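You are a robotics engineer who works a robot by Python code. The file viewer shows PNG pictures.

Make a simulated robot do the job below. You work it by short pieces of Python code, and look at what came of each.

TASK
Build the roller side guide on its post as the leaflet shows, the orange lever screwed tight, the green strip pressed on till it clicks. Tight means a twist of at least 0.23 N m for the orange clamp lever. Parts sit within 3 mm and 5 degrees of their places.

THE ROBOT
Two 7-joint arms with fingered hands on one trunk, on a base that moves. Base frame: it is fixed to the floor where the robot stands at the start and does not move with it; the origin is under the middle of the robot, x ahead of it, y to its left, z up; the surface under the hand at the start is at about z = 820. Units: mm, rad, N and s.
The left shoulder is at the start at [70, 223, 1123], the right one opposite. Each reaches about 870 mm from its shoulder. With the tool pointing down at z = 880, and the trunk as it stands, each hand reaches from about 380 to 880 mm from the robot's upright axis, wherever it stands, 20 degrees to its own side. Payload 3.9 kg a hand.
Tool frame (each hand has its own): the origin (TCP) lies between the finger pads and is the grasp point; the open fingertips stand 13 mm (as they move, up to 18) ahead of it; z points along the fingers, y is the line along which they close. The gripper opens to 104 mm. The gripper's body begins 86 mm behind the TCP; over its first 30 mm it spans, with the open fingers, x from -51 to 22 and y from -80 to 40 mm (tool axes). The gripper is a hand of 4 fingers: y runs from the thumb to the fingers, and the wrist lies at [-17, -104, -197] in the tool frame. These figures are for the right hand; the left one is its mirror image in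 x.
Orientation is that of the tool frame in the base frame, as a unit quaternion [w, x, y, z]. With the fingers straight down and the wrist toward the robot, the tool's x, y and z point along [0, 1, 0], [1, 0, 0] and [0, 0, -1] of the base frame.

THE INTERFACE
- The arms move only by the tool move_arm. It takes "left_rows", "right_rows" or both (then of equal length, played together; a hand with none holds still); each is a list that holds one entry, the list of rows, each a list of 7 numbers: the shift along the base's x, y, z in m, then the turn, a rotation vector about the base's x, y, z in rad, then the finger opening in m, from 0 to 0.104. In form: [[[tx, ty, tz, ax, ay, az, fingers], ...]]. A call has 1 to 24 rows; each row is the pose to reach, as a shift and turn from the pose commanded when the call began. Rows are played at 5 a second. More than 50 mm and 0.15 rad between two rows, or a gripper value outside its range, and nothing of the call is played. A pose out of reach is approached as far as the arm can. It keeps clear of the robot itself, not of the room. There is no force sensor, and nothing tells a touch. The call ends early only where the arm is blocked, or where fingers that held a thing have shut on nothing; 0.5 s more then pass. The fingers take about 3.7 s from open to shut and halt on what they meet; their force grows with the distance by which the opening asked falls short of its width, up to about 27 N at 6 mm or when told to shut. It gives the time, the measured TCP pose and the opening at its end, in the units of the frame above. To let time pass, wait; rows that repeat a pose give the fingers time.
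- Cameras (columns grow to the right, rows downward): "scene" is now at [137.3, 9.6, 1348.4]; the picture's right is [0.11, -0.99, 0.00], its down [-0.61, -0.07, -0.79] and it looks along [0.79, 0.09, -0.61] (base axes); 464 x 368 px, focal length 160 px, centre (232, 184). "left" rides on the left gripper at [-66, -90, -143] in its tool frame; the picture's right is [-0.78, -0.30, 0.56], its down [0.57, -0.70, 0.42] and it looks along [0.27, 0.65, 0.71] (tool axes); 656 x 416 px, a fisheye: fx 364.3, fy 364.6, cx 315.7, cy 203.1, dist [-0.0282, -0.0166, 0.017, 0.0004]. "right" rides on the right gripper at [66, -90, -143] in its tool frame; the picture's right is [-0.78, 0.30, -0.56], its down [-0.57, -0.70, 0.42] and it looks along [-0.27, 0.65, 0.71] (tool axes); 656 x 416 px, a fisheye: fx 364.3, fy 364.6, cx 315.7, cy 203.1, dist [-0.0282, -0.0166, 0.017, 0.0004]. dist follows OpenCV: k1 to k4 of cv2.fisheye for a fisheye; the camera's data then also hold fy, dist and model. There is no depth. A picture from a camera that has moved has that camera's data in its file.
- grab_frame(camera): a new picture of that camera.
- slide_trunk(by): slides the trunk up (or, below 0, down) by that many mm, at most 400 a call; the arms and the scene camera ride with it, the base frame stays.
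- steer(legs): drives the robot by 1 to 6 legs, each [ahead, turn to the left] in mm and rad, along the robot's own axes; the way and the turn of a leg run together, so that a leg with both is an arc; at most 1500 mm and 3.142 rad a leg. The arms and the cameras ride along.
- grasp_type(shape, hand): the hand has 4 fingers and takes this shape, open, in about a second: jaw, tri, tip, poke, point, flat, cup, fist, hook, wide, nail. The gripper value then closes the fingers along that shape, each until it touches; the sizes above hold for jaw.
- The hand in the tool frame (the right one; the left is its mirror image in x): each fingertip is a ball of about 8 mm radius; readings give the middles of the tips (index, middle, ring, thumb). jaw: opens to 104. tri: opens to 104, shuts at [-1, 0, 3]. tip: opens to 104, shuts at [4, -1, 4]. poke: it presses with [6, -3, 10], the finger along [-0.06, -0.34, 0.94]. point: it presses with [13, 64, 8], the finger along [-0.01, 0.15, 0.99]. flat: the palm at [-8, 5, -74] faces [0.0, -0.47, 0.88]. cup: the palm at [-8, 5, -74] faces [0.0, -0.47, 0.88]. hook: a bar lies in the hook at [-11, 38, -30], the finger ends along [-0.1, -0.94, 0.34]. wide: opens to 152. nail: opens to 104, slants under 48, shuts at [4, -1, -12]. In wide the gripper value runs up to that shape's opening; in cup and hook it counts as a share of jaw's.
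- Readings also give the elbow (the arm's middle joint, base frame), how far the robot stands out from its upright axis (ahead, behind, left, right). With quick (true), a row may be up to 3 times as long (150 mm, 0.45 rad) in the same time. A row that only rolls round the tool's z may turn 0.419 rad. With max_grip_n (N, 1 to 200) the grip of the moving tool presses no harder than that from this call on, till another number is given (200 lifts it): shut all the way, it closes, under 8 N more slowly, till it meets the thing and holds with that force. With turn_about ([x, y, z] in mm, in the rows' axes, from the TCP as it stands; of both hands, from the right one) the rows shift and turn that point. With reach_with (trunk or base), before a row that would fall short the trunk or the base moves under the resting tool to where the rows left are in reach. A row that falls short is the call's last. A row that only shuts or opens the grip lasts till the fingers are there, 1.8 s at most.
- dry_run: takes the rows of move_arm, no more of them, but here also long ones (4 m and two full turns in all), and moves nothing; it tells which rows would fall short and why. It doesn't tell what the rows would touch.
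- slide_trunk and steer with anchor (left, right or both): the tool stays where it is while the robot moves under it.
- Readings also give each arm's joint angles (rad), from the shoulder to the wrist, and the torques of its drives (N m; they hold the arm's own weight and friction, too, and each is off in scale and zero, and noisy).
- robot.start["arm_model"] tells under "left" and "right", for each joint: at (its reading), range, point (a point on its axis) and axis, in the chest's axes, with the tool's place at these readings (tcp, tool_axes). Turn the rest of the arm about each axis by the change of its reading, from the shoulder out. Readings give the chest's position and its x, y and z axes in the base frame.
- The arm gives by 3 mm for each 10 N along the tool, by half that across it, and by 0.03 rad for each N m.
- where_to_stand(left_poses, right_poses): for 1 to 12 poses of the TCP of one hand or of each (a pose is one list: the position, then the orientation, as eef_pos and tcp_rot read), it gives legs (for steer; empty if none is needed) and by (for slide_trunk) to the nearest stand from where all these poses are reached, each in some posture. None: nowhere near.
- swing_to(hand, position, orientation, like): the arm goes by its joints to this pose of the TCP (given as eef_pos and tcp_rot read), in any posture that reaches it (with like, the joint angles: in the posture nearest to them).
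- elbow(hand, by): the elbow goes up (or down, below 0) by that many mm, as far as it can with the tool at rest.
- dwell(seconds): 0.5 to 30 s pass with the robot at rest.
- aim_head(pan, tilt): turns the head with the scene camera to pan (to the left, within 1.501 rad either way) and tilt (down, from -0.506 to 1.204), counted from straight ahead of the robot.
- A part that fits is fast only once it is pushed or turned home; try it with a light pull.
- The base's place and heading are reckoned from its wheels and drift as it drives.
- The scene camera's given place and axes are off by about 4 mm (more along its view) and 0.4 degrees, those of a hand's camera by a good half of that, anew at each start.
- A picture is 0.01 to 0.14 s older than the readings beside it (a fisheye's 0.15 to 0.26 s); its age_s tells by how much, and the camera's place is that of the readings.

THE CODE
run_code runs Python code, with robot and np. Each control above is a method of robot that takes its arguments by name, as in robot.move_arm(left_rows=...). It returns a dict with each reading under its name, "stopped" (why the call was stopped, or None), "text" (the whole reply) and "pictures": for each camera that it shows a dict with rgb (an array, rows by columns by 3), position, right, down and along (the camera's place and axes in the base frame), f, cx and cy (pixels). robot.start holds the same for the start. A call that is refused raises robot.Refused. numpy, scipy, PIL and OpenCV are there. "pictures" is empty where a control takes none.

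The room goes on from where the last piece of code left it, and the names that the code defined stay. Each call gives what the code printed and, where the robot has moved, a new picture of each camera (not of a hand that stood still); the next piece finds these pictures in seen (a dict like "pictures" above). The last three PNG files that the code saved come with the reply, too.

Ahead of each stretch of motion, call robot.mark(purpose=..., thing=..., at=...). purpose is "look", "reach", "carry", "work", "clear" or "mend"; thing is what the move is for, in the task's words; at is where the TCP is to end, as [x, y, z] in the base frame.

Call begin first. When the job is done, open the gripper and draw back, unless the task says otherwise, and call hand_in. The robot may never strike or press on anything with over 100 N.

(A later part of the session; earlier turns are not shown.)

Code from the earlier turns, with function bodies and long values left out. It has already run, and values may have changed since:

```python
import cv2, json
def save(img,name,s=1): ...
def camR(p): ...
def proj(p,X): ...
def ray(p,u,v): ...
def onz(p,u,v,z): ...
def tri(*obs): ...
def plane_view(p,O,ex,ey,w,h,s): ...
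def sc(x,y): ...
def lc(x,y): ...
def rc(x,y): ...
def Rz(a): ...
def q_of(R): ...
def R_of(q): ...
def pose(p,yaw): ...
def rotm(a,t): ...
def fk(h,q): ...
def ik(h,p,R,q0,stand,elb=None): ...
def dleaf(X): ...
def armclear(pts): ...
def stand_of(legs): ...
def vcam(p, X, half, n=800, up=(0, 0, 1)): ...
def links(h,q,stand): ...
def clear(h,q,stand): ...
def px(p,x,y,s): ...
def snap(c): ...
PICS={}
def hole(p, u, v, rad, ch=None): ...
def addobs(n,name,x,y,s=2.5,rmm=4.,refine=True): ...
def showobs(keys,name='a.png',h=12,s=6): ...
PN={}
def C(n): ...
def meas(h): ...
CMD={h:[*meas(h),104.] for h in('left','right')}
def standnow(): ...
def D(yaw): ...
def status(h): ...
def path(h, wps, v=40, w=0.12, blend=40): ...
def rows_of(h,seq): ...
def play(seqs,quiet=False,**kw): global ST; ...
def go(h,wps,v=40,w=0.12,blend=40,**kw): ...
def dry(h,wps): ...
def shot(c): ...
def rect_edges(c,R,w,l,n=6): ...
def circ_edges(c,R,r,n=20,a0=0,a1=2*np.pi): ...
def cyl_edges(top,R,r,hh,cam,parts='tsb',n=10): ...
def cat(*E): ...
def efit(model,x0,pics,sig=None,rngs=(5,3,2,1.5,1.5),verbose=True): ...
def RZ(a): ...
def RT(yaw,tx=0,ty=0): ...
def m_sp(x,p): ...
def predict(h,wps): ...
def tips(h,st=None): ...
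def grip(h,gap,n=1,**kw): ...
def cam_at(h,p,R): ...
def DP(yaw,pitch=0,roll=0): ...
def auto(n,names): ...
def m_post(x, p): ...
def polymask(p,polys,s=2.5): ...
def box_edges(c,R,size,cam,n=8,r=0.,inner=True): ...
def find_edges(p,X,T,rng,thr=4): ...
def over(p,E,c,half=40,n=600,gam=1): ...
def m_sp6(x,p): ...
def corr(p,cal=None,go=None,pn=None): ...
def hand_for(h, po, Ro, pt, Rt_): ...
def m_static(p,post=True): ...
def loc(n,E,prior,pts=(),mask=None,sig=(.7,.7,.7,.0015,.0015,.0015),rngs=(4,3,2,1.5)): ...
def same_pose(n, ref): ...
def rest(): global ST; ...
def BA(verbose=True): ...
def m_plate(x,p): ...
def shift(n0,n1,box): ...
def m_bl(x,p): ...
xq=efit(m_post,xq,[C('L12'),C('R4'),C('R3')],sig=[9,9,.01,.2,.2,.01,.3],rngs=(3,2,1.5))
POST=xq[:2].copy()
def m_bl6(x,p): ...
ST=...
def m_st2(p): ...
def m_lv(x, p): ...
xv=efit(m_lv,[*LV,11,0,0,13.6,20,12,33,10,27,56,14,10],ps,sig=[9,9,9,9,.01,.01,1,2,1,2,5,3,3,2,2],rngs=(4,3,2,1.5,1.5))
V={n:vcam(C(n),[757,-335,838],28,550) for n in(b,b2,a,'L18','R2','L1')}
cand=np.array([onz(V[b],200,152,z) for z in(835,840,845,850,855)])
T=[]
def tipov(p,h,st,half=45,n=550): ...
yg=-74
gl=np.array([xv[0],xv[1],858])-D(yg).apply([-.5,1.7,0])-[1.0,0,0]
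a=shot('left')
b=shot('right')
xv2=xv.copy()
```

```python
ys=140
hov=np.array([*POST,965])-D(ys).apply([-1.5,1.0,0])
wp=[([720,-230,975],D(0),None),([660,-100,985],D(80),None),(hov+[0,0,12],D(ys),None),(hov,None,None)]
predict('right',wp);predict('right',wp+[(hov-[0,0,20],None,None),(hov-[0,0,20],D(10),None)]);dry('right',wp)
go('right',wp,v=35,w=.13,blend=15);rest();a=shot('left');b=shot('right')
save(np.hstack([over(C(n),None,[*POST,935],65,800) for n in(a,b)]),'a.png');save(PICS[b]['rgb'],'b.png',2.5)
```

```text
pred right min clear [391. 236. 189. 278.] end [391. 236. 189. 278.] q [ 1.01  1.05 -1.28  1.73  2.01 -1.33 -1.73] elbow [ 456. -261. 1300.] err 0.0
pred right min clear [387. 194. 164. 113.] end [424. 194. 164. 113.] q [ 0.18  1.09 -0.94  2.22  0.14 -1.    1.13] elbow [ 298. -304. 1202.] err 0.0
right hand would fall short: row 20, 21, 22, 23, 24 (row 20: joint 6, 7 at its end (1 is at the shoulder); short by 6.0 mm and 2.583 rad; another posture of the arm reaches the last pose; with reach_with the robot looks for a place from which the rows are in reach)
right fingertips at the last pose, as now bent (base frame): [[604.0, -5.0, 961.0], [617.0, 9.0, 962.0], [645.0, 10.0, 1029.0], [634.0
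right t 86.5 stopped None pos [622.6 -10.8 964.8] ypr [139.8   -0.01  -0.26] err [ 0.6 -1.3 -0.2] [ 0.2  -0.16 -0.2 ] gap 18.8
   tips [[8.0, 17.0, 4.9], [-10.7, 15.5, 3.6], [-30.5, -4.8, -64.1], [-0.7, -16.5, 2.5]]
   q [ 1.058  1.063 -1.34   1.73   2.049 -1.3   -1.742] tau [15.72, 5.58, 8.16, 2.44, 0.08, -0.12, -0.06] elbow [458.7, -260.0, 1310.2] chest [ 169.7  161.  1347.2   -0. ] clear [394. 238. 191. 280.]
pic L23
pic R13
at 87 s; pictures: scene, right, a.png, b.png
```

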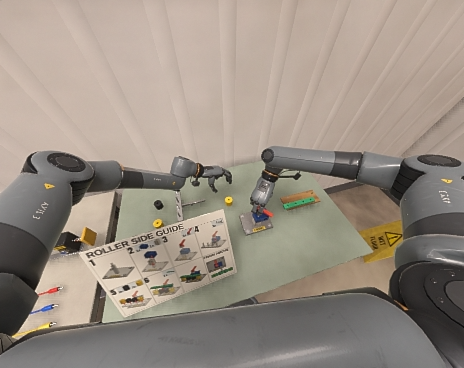

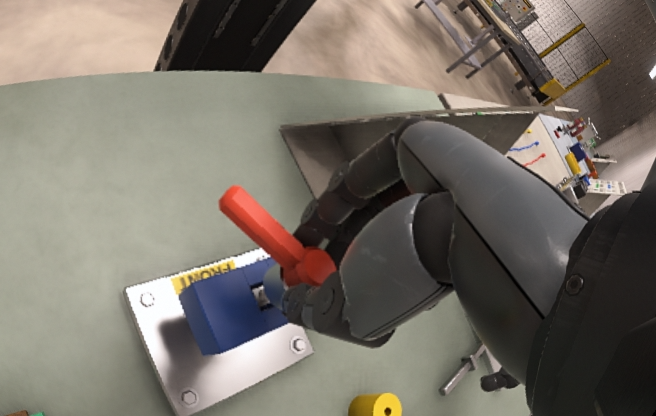

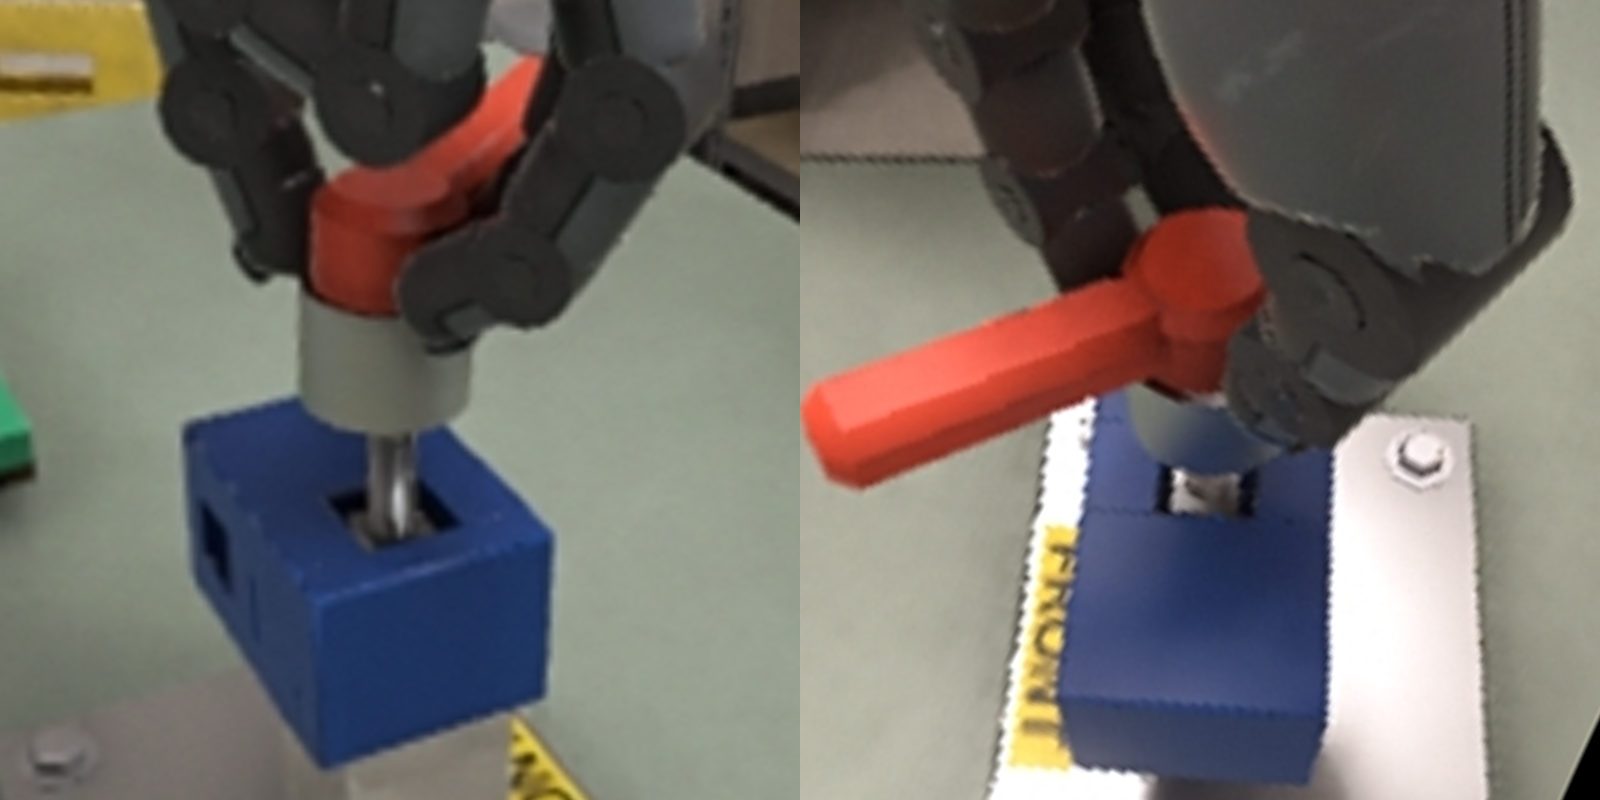

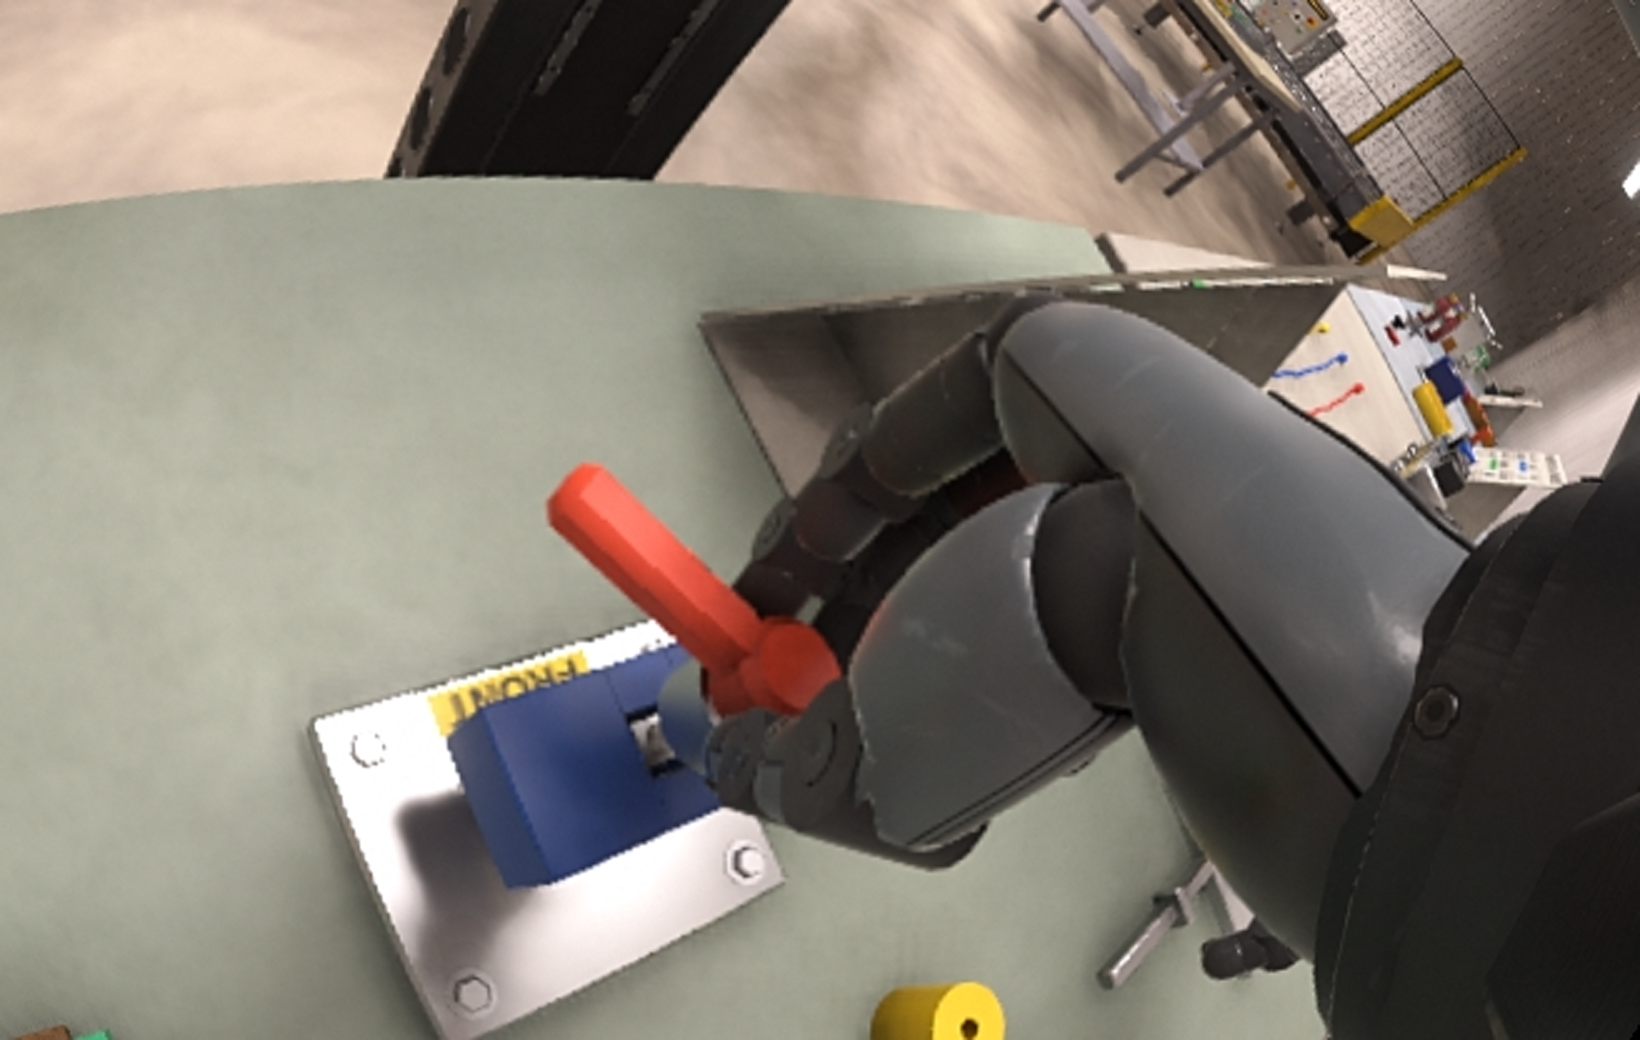

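```python
def rows_of(h,seq):
    p0,R0_,_=CMD[h];out=[];prev=np.zeros(3)
    for p,R,g in seq:
        rv=(R*R0_.inv()).as_rotvec();n=np.linalg.norm(rv)
        if n>1e-6:
            alt=rv*(n-2*np.pi)/n
            if np.linalg.norm(alt-prev)<np.linalg.norm(rv-prev): rv=alt
        prev=rv;out.append([*map(float,(p-p0)/1000),*map(float,rv),float(np.clip(g,0,104))/1000])
    return [out]
def vmask(p,c,half,n,polys,ref=None):
    v=vcam(p if ref is None else ref,c,half,n);r=p if ref is None else ref
    return [[tuple(2.5*proj(r,r['position']+100*ray(v,x,y))) for x,y in P_] for P_ in polys]
ML=vmask(C(a),[*POST,935],65,800,[[(390,290),(410,245),(490,210),(520,130),(545,40),(750,0),(750,150),(570,330),(470,360),(425,360)],[(150,0),(490,0),(490,90),(390,168),(325,150),(305,190),(300,280),(240,285),(150,130)]])
MR=vmask(C(b),[*POST,935],65,800,[[(340,0),(800,0),(800,250),(540,460),(480,460),(420,410),(422,345),(455,320),(440,210),(390,170)]])
LO=(2,2,2,.004,.004,.004)
loc('L21',lambda p:cat(m_st2(p),[e[:12] for e in m_post(xq,p)]),PN['L21'],['s1','s2','s3','s4','y1'],sig=LO)
pl=loc(a,m_st2,same_pose(a,'L21'),['s1','s2','s3','s4','y1'],ML);pr=loc(b,m_st2,np.zeros(6),[],MR,sig=LO,rngs=(6,4,3,2,1.5))
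SL=[9,9,9,19,5,5,.1,.3,.1,.3,.5,.4,.2,.3,.4]
xw=efit(m_lv,[*POST,935,ys+85,0,0,*xv[6:]],[pl,pr],sig=SL,rngs=(6,4,3,2,1.5,1.5));print(xw[:2]-POST)
save(np.hstack([over(p,cat(m_lv(xw,p),m_st2(p)),[*POST,935],60,800) for p in(pl,pr)]),'a.png')
```

```text
loc L21 [-3.01 -0.61 -2.12] [-2.2  3.9  5.9] med 0.26 199 [[-0.6, 0.0], [-0.5, -0.0], [-0.2, -0.2], [-0.1, -0.2], [-3.7, -0.2]]
loc L23 [-3.21 -0.43 -2.08] [-2.6  3.3  6.4] med 0.28 170 [[-0.5, 0.1], [-0.4, -0.1], [-0.3, -0.1], [0.1, -0.2], [-3.7, -0.2]]
loc R13 [-3.45 -0.39  0.8 ] [ 0.4 -8.1 -1.1] med 0.31 155 []
fit [622.87  -8.26 935.8  224.33   1.77  -2.8   13.73  18.81  12.18  33.3    9.37  27.96  58.08  13.61  10.18] sd [0.13 0.18 0.13 0.25 0.49 0.39 0.08 0.19 0.08 0.2  0.4  0.31 0.14 0.21 0.29] med px 0.24 n 117
[ 0.704 -0.543]
at 87 s; pictures: a.png
```

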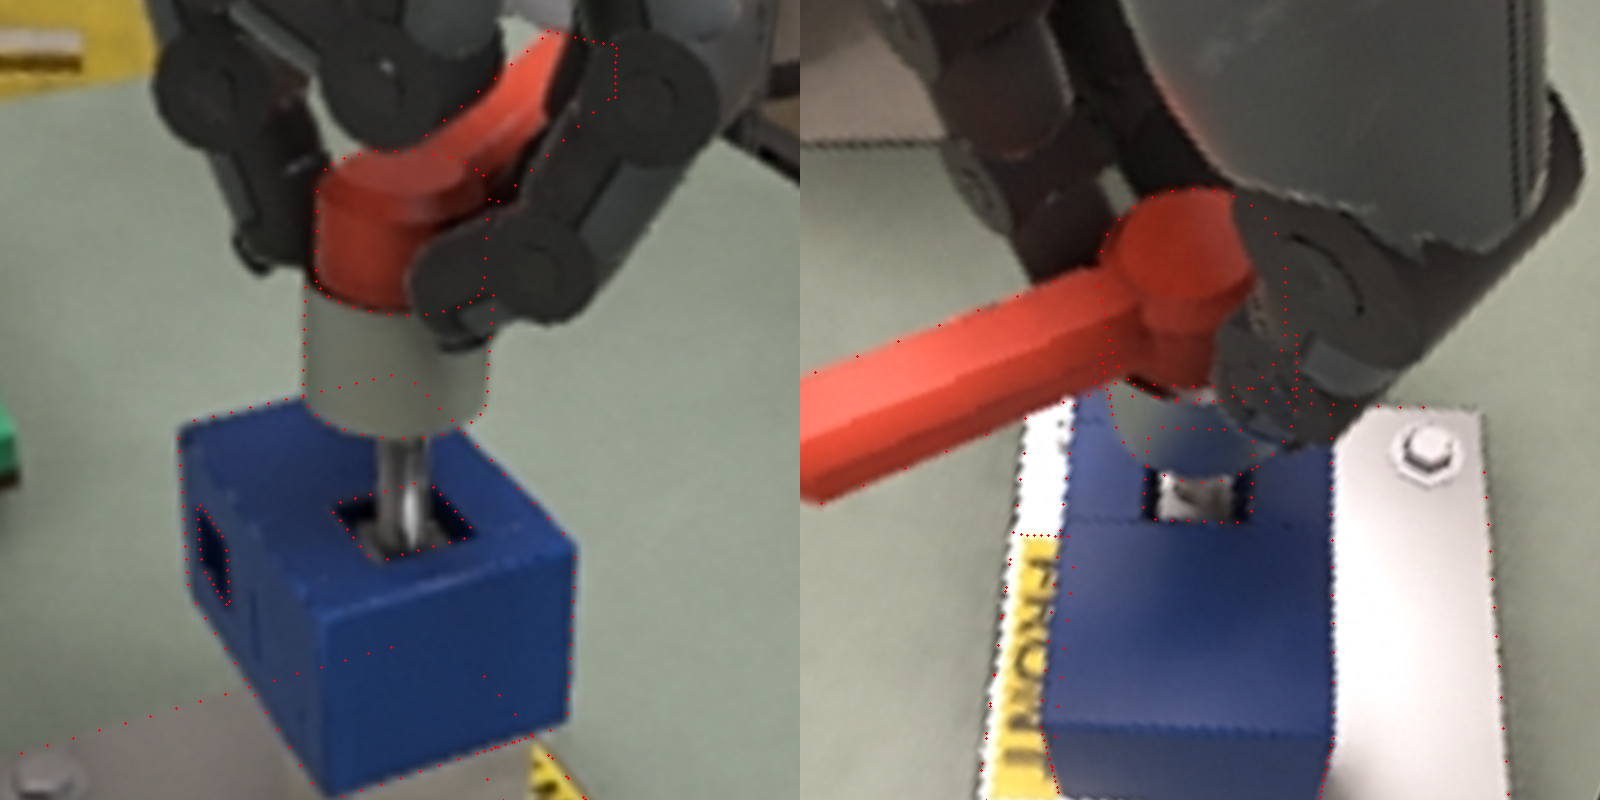

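```python
def force(h,st0,st1=None):
    st1=ST if st1 is None else st1
    q=np.array(st1[h+'_joint angles']);t,Rt,pts,axs=fk(h,q);J=np.cross(axs,(t-pts)/1000)
    w=1/np.array([.6,.6,.5,.5,.12,.12,.1]);d=np.array(st1[h+'_joint torques'])-np.array(st0[h+'_joint torques'])
    return RZ(standnow()[3])@np.linalg.lstsq(J*w[:,None],-d*w,rcond=None)[0]
p1,R1_=hand_for('right',xw[:3],RT(*xw[3:6]),[*POST,932],RZ(xw[3]))
go('right',[(p1,R1_,None)],v=2,w=.03,quiet=True);S_=ST
for zz in (929,926,923,920,917):
    go('right',[(p1+[0,0,zz-932],None,None)],v=3,quiet=True)
    F=force('right',S_);e=meas('right')[0]-CMD['right'][0];print(zz,F.round(1),e.round(1))
    if F[2]>4.5 or e[2]>2: break
rest();status('right');print(force('right',S_));a=shot('left');b=shot('right')
ML=vmask(C('L23'),[*POST,935],65,800,[[(x,y+(935.8-zz)*5.2) for x,y in P_] for P_ in [[(390,290),(410,245),(490,210),(520,130),(545,40),(750,0),(750,150),(570,330),(470,360),(425,360)],[(150,0),(490,0),(490,90),(390,168),(325,150),(305,190),(300,280),(240,285),(150,130)]]])
pl=loc(a,m_st2,same_pose(a,'L21'),['s1','s2','s3','s4'],ML);pr=loc(b,m_st2,PN['R13'],[],MR,rngs=(6,4,3,2,1.5))
xw2=efit(m_lv,[*POST,zz+1,xw[3],0,0,*xw[6:]],[pl,pr],sig=SL,rngs=(6,4,3,2,1.5,1.5));print(xw2[:2]-POST)
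save(np.hstack([over(p,m_lv(xw2,p),[*POST,930],60,800) for p in(pl,pr)]),'a.png')
```

```text
929 [-0.2 -0.1  0.9] [-0.5 -0.5  0.6]
926 [-0.1 -0.1  1. ] [ 0.  -1.4 -0.1]
923 [ 0.1 -0.3  1.4] [-0.2  0.3  0.5]
920 [ 0.  -0.5  1.2] [-1.2 -0.1 -0.6]
917 [-1.2 -1.9  2.9] [-0.6 -1.4  0.1]
right t 91.0 stopped None pos [622.1  -9.5 946.3] ypr [140.17  -1.25   3.21] err [-0.6 -1.4  0.1] [0.12 0.22 0.2 ] gap 16.3
   tips [[7.6, 15.7, 4.4], [-10.8, 14.5, 4.8], [-29.5, -3.4, -64.5], [-0.4, -16.2, 2.3]]
   q [ 1.051  0.984 -1.356  1.632  2.042 -1.349 -1.744] tau [15.42, 4.71, 7.86, 2.26, 0.19, 0.22, -0.15] elbow [468.4, -242.5, 1295.3] chest [ 169.2  160.9 1347.2   -0. ] clear [375. 228. 192. 276.]
[-0.729 -1.939  2.293]
pic L24
pic R14
loc L24 [-3.32 -0.23 -2.22] [-3.1  3.8  6.9] med 0.22 148 [[-0.6, 0.1], [-0.4, 0.0], [-0.2, -0.1], [0.1, -0.1]]
loc R14 [-2.91 -0.56 -0.49] [-1.  -8.6 -1.3] med 0.24 127 []
fit [621.52  -7.81 917.99 223.85   1.34  -0.61  13.74  18.74  12.29  33.12   9.32  28.29  58.19  13.69  10.25] sd [0.12 0.16 0.13 0.26 0.45 0.34 0.07 0.19 0.08 0.21 0.37 0.25 0.11 0.22 0.3 ] med px 0.16 n 110
[-0.654 -0.095]
at 91 s; pictures: scene, right, a.png
```

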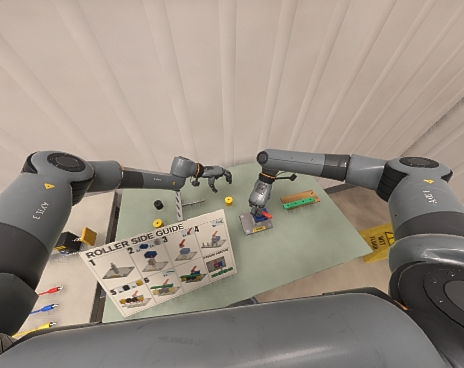

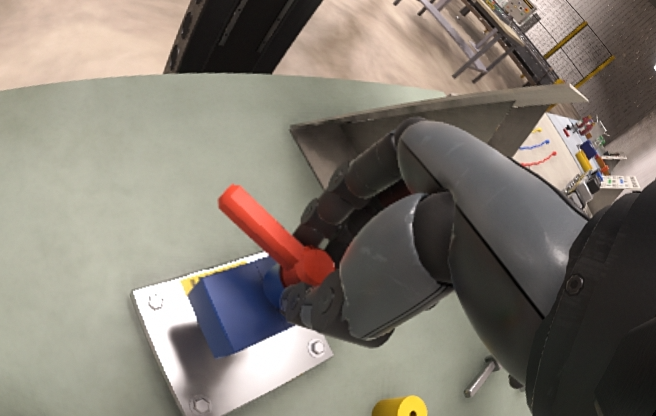

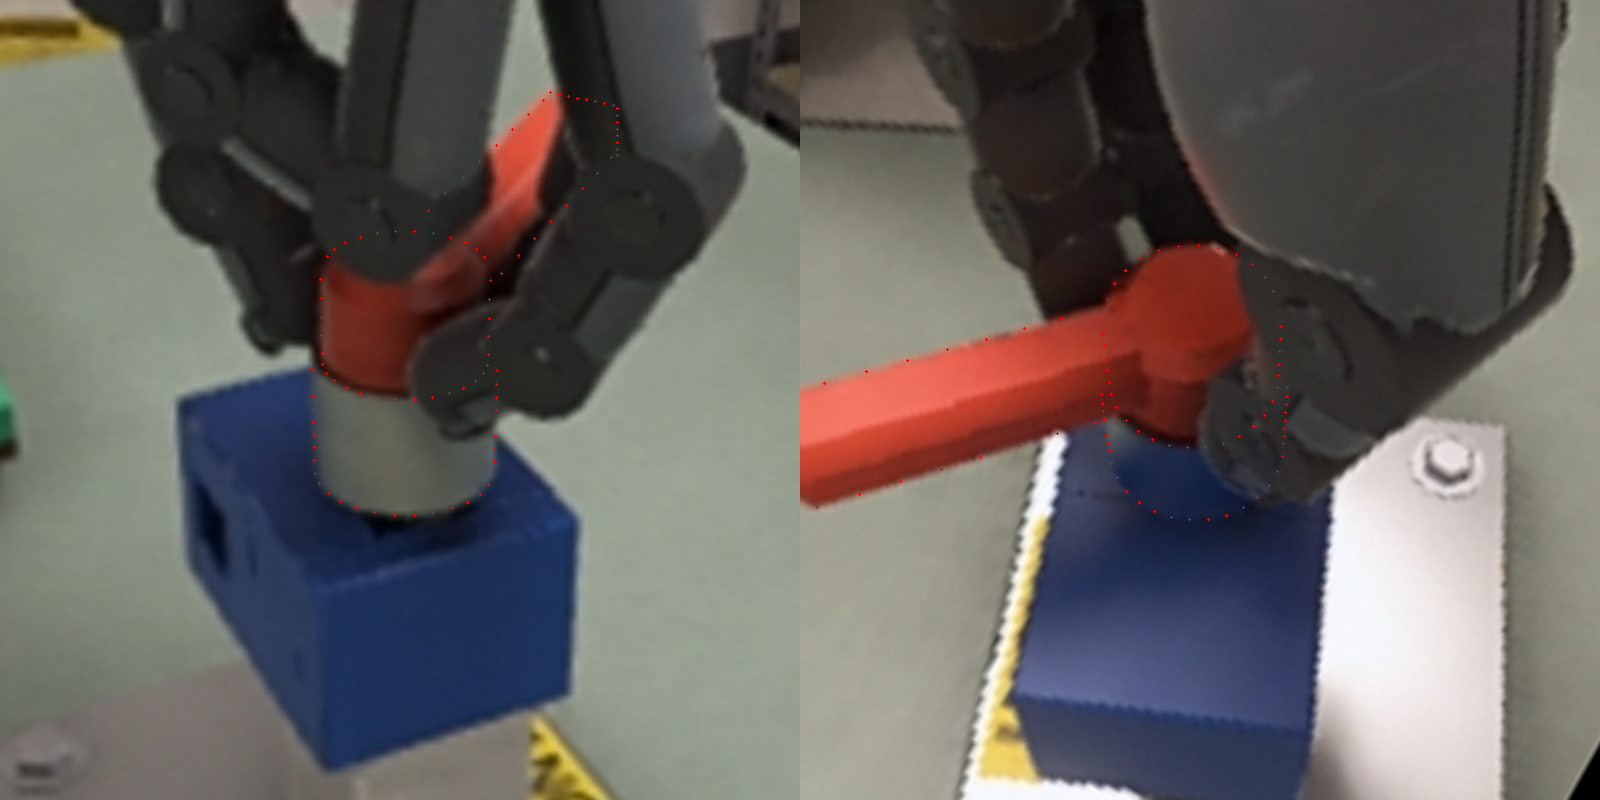

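```python
robot.mark(purpose="work",thing="orange clamp lever",at=[*POST,944])
p2=CMD['right'][0].copy()
for dz in(1.5,3,4.5):
    go('right',[(p2-[0,0,dz],None,None)],v=3,quiet=True)
    F=force('right',S_);e=meas('right')[0]-CMD['right'][0];print(dz,F.round(1),e.round(1))
    if F[2]>4.5 or e[2]>2: break
def lever_now(yaw,z,views='lr',mr=None):
    global a,b
    a=shot('left');b=shot('right');ps=[]
    def dark(p):
        g=p['rgb'].astype(float);m=((g.max(2)-g.min(2)<22)&(g.max(2)<95)).astype(np.uint8);m=cv2.morphologyEx(m,cv2.MORPH_OPEN,np.ones((5,5)));q=dict(p);q['mask']=cv2.dilate(m,np.ones((3,3)));return q
    pl=dark(loc(a,m_st2,same_pose(a,'L21'),['s1','s2','s3','s4']));pr=dark(loc(b,m_st2,np.zeros(6),[],mr,sig=LO,rngs=(6,4,3,2,1.5)))
    x=efit(m_lv,[*POST,z,yaw,0,0,*xw2[6:]],[p for p,k in((pl,'l'),(pr,'r')) if k in views],sig=[9,9,9,50,5,5]+[.03]*9,rngs=(6,4,3,2,1.5,1.5))
    save(np.hstack([over(p,m_lv(x,p),[*POST,930],70,800) for p in(pl,pr)]),'a.png');return x
def turn_about(h,c,deg,dz=0,step=8,g=None):
    p0,R0_,g0=CMD[h];c=np.array([c[0],c[1],p0[2]]);n=int(np.ceil(abs(deg)/step))
    return [(c+Rz(deg*k/n).apply(p0-c)+[0,0,dz*k/n],Rz(deg*k/n)*R0_,g0 if g is None else g) for k in range(1,n+1)]
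rest();x=lever_now(224,917,mr=MR)
```

```text
1.5 [-1.2 -3.2  6.1] [-0.6 -1.2  1.2]
pic L25
pic R15
loc L25 [-2.99 -0.18 -2.27] [-3.1  4.4  6.6] med 0.27 166 [[-0.7, 0.0], [-0.4, 0.0], [-0.1, -0.1], [0.1, -0.1]]
loc R15 [-2.6  -0.42 -1.47] [-0.9 -7.5 -0.4] med 0.30 137 []
fit [621.6   -7.83 917.51 224.15   1.23  -0.44  13.74  18.75  12.29  33.12   9.32  28.29  58.19  13.69  10.25] sd [0.17 0.16 0.19 0.3  0.43 0.4  0.03 0.03 0.03 0.03 0.03 0.03 0.03 0.03 0.03] med px 0.16 n 75
at 92 s; pictures: scene, a.png
```

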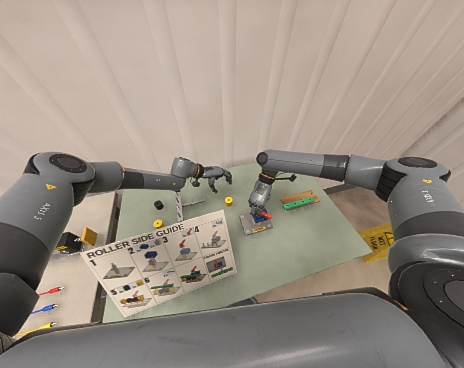

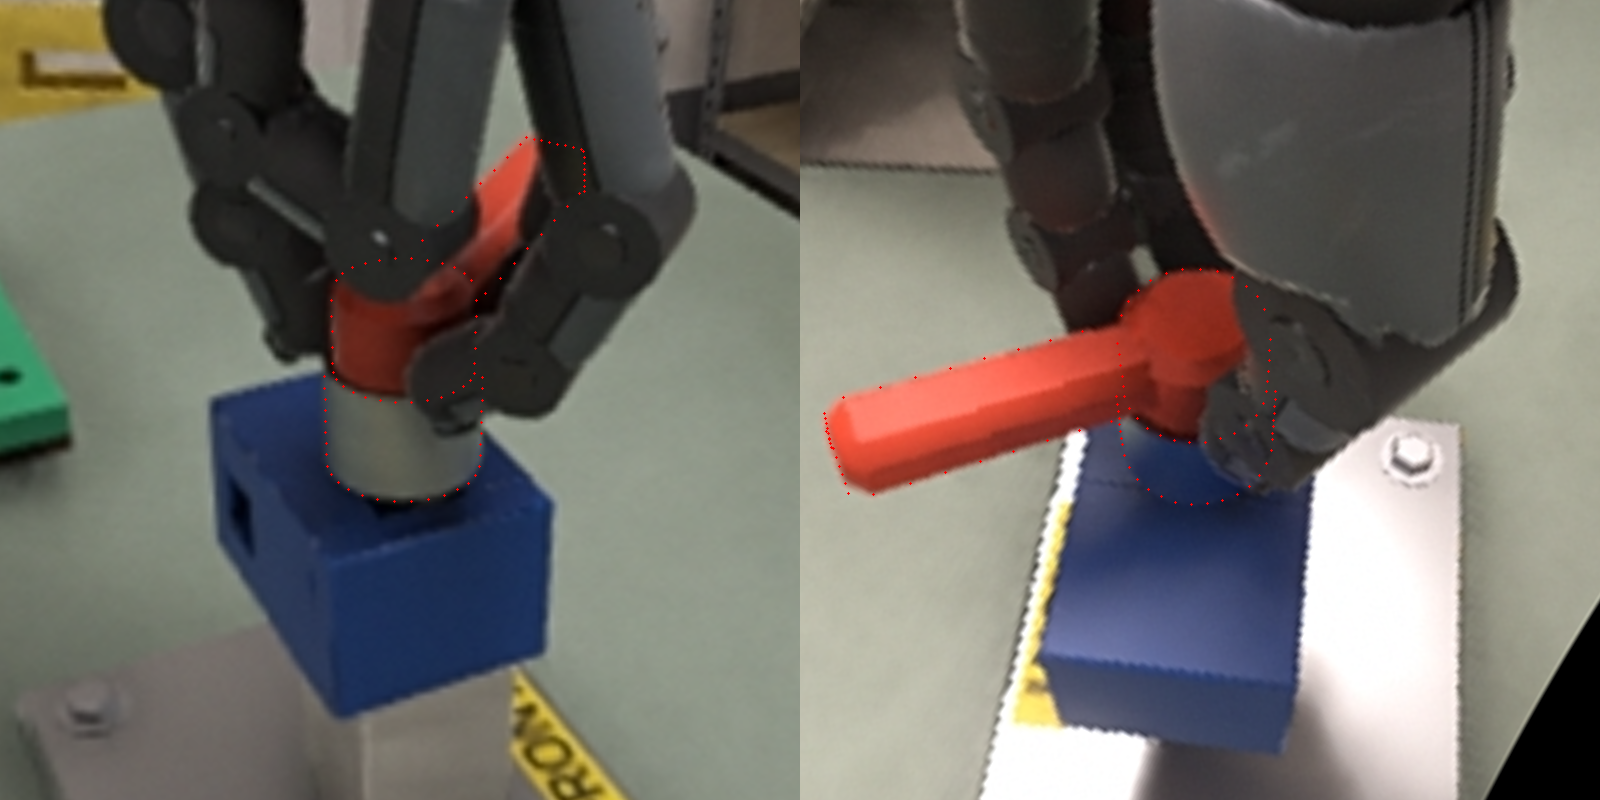

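```python
play({'right':turn_about('right',POST,-135,dz=-.4,step=7.5)})
rest();x=lever_now(224-135,917)
```

```text
right t 96.1 stopped None pos [621.9  -7.8 945.9] ypr [ 4.99 -1.2   3.27] err [0.3 0.  1.6] [ 0.13 -0.18  0.02] gap 16.4
   tips [[7.8, 14.7, 3.7], [-10.8, 14.5, 4.8], [-29.5, -3.4, -64.5], [-1.1, -17.2, 3.5]]
   q [ 0.276  1.175 -1.07   2.225  0.091 -0.963  1.37 ] tau [8.42, 4.81, 5.07, 5.67, -1.14, 0.39, 0.02] elbow [315.8, -313.6, 1227.6] chest [ 167.1  162.2 1349.2   -0. ] clear [434. 203. 165. 112.]
pic L26
pic R16
loc L26 [-2.4  -0.02 -2.41] [-2.9  5.2  7. ] med 0.24 171 [[-0.7, -0.0], [-0.5, -0.0], [-0.3, -0.2], [0.1, -0.2]]
loc R16 [-0.11 -1.34  0.58] [9.5 1.4 0.1] med 0.26 170 []
fit [621.96  -9.01 917.01  90.43  -0.52   0.23  13.74  18.75  12.3   33.13   9.31  28.28  58.18  13.7   10.25] sd [0.22 0.1  0.1  0.23 0.17 0.52 0.03 0.03 0.03 0.03 0.03 0.03 0.03 0.03 0.03] med px 0.30 n 120
at 97 s; pictures: scene, right, a.png
```

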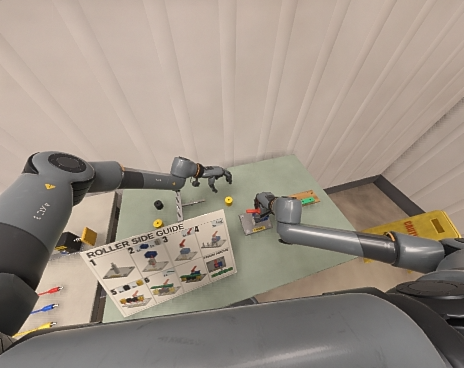

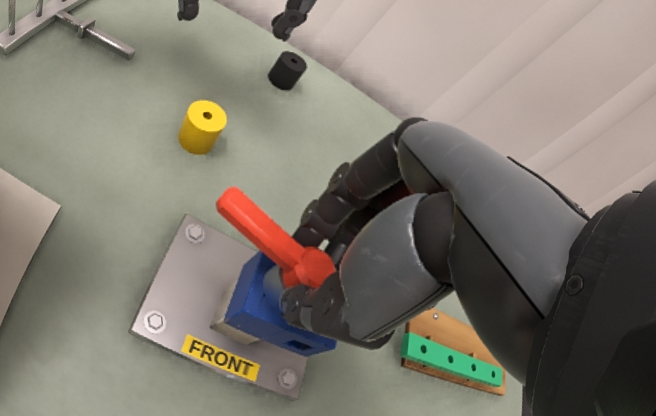

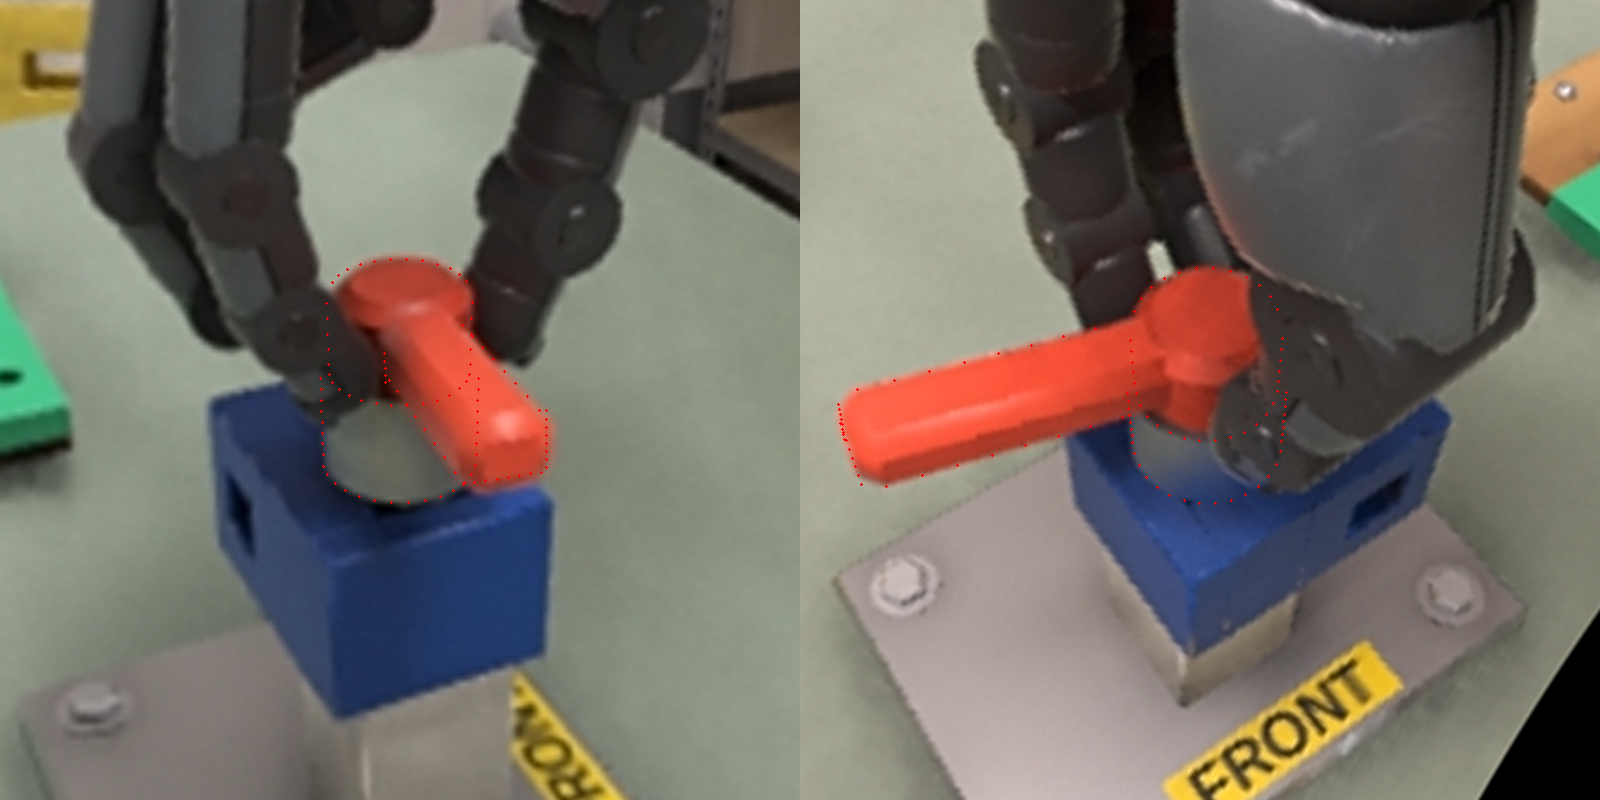

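```python
S1_=ST;p3=CMD['right'][0].copy()
go('right',[(p3+[0,0,4],None,None)],v=2);rest();print(force('right',S1_));x=lever_now(90,917.5)
def zoom(ns,c,half=25,n=420,name='b.png',gam=.8):
    T=[over(C(k),None,c,half,n,gam) for k in ns]
    while len(T)%4 and len(T)>4:T.append(T[0]*0)
    save(np.vstack([np.hstack(T[i:i+4]) for i in range(0,len(T),4)]),name)
zoom(['L24','L25','L26',a],[*POST,920])
```

```text
right t 97.2 stopped None pos [621.8  -8.1 946.3] ypr [ 5.   -0.94  3.04] err [ 0.2 -0.3 -2. ] [-0.12  0.05  0.03] gap 16.7
   tips [[8.5, 15.5, 4.2], [-10.8, 14.5, 4.8], [-29.5, -3.4, -64.5], [-0.6, -16.9, 2.1]]
   q [ 0.276  1.178 -1.068  2.232  0.094 -0.969  1.37 ] tau [10.36, 6.06, 7.49, 8.58, -1.57, 0.45, -0.07] elbow [313.7, -316.2, 1226.4] chest [ 167.8  161.7 1348.6    0. ] clear [435. 203. 165. 112.]
[ 1.181  1.584 -8.44 ]
pic L27
pic R17
loc L27 [-3.18 -1.21 -2.38] [-4.9  4.4  5.7] med 0.27 173 [[-0.6, -0.1], [-0.5, -0.1], [-0.5, -0.1], [0.1, -0.2]]
loc R17 [ 0.73 -0.59  1.9 ] [ 9.7  0.8 -0.8] med 0.25 169 []
fit [622.46  -9.2  917.14  89.57  -0.65  -1.15  13.74  18.74  12.3   33.12   9.32  28.29  58.18  13.69  10.25] sd [0.22 0.11 0.11 0.23 0.19 0.52 0.03 0.03 0.03 0.03 0.03 0.03 0.03 0.03 0.03] med px 0.23 n 99
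at 98 s; pictures: scene, a.png, b.png
```

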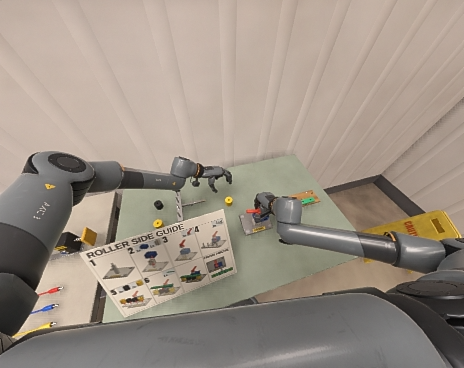

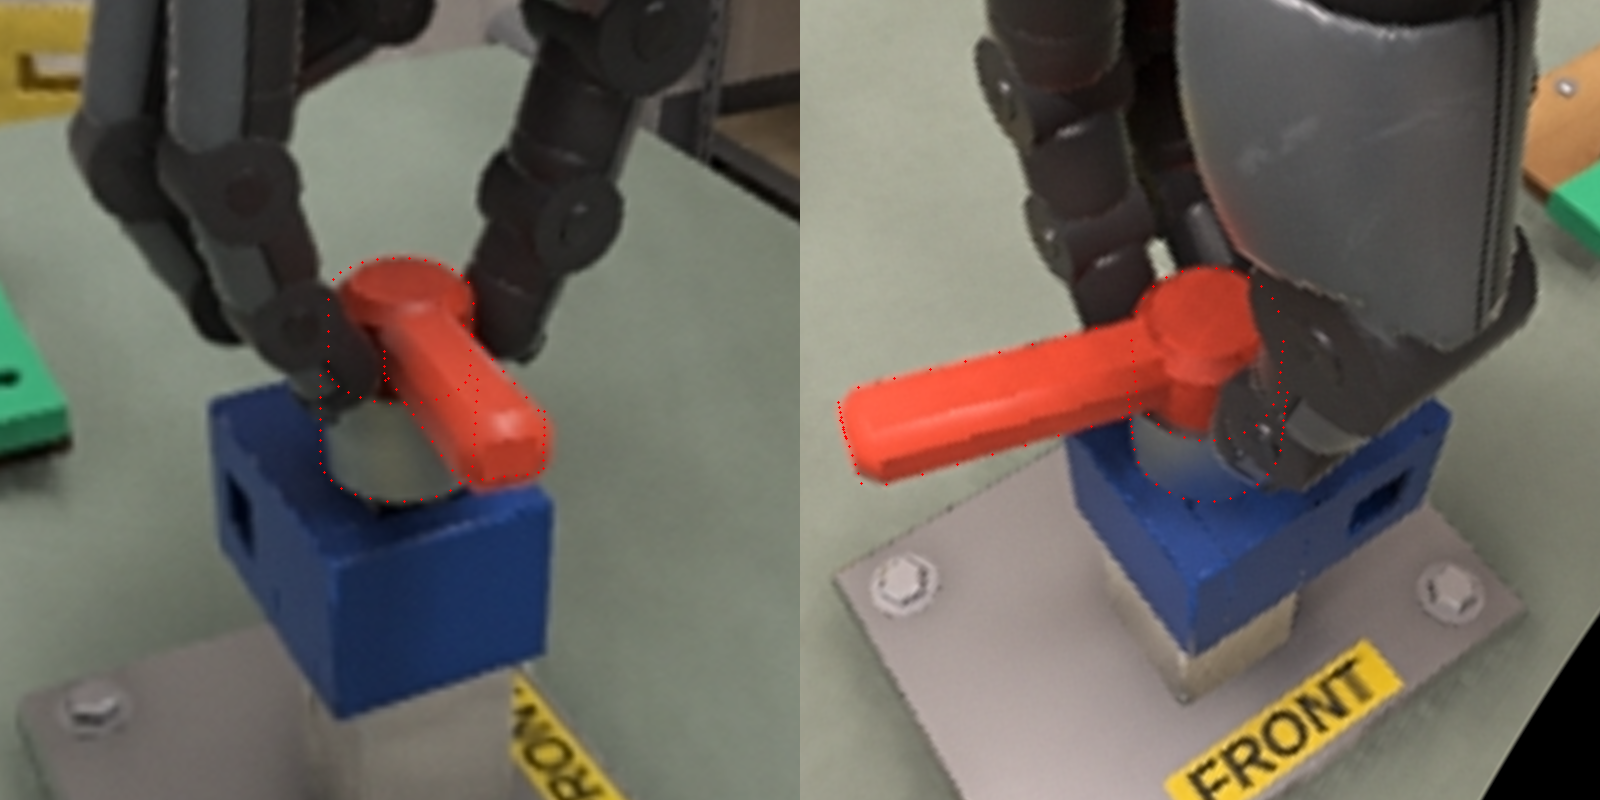

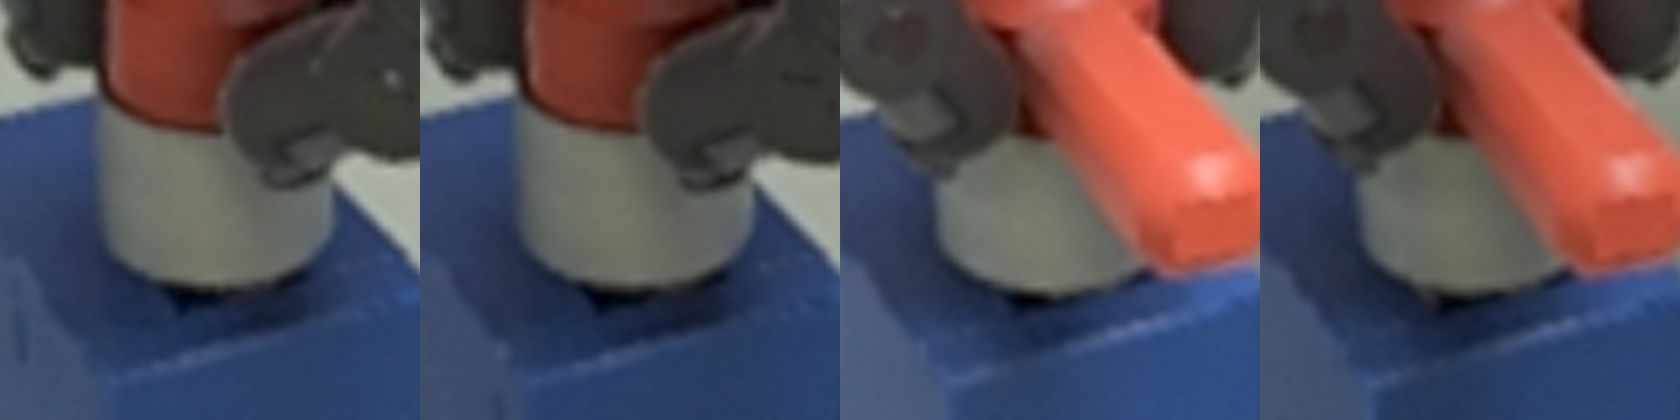

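```python
robot.mark(purpose="reach",thing="handle of the orange clamp lever",at=[603,32,950])
play({'right':[(p3+[0,0,1.7],CMD['right'][1],42)]},quiet=True)
def onc(ang,r,z): return np.array([POST[0]+r*np.cos(np.radians(ang)),POST[1]+r*np.sin(np.radians(ang)),z])
wp=[(p3+[0,0,40],None,None),(onc(118,40,1000),D(45),None)]
predict('right',wp);go('right',wp,v=18,blend=8,quiet=True)
ST=robot.grasp_type(shape='poke',hand='right');CMD['right'][2]=104.;rest();status('right')
a=shot('left');b=shot('right');save(PICS[a]['rgb'],'a.png',2);save(PICS[b]['rgb'],'b.png',2)
predict('right',[(onc(t,46,950),None,None) for t in range(118,-250,-30)])
```

```text
pred right min clear [439. 208. 139. 117.] end [459. 228. 139. 167.] q [ 0.57  1.38 -1.19  2.37  0.61 -0.67  0.65] elbow [ 346. -330. 1301.] err 0.0
right t 103.2 stopped None pos [603.4  27.  999.9] ypr [44.97  0.11 -0.04] err [ 0.  -0.6 -0.1] [-0.11  0.04 -0.03] gap 0.0
   tips [[6.1, -13.0, -3.0], [-11.7, -3.1, -44.1], [-29.4, -7.1, -53.7], [17.9, -1.1, -33.6]]
   q [ 0.571  1.381 -1.185  2.367  0.609 -0.668  0.651] tau [10.18, 4.94, 6.5, 5.18, -1.08, 0.8, -0.07] elbow [344.0, -330.5, 1303.6] chest [ 168.7  161.9 1350.1   -0. ] clear [460. 228. 140. 168.]
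pic L28
pic R18
pred right min clear [429. 199. 132. 141.] end [439. 208. 132. 147.] q [ 0.48  1.26 -1.21  2.25  0.47 -0.64  0.65] elbow [ 344. -320. 1262.] err 0.0
at 103 s; pictures: scene, right, a.png, b.png
```

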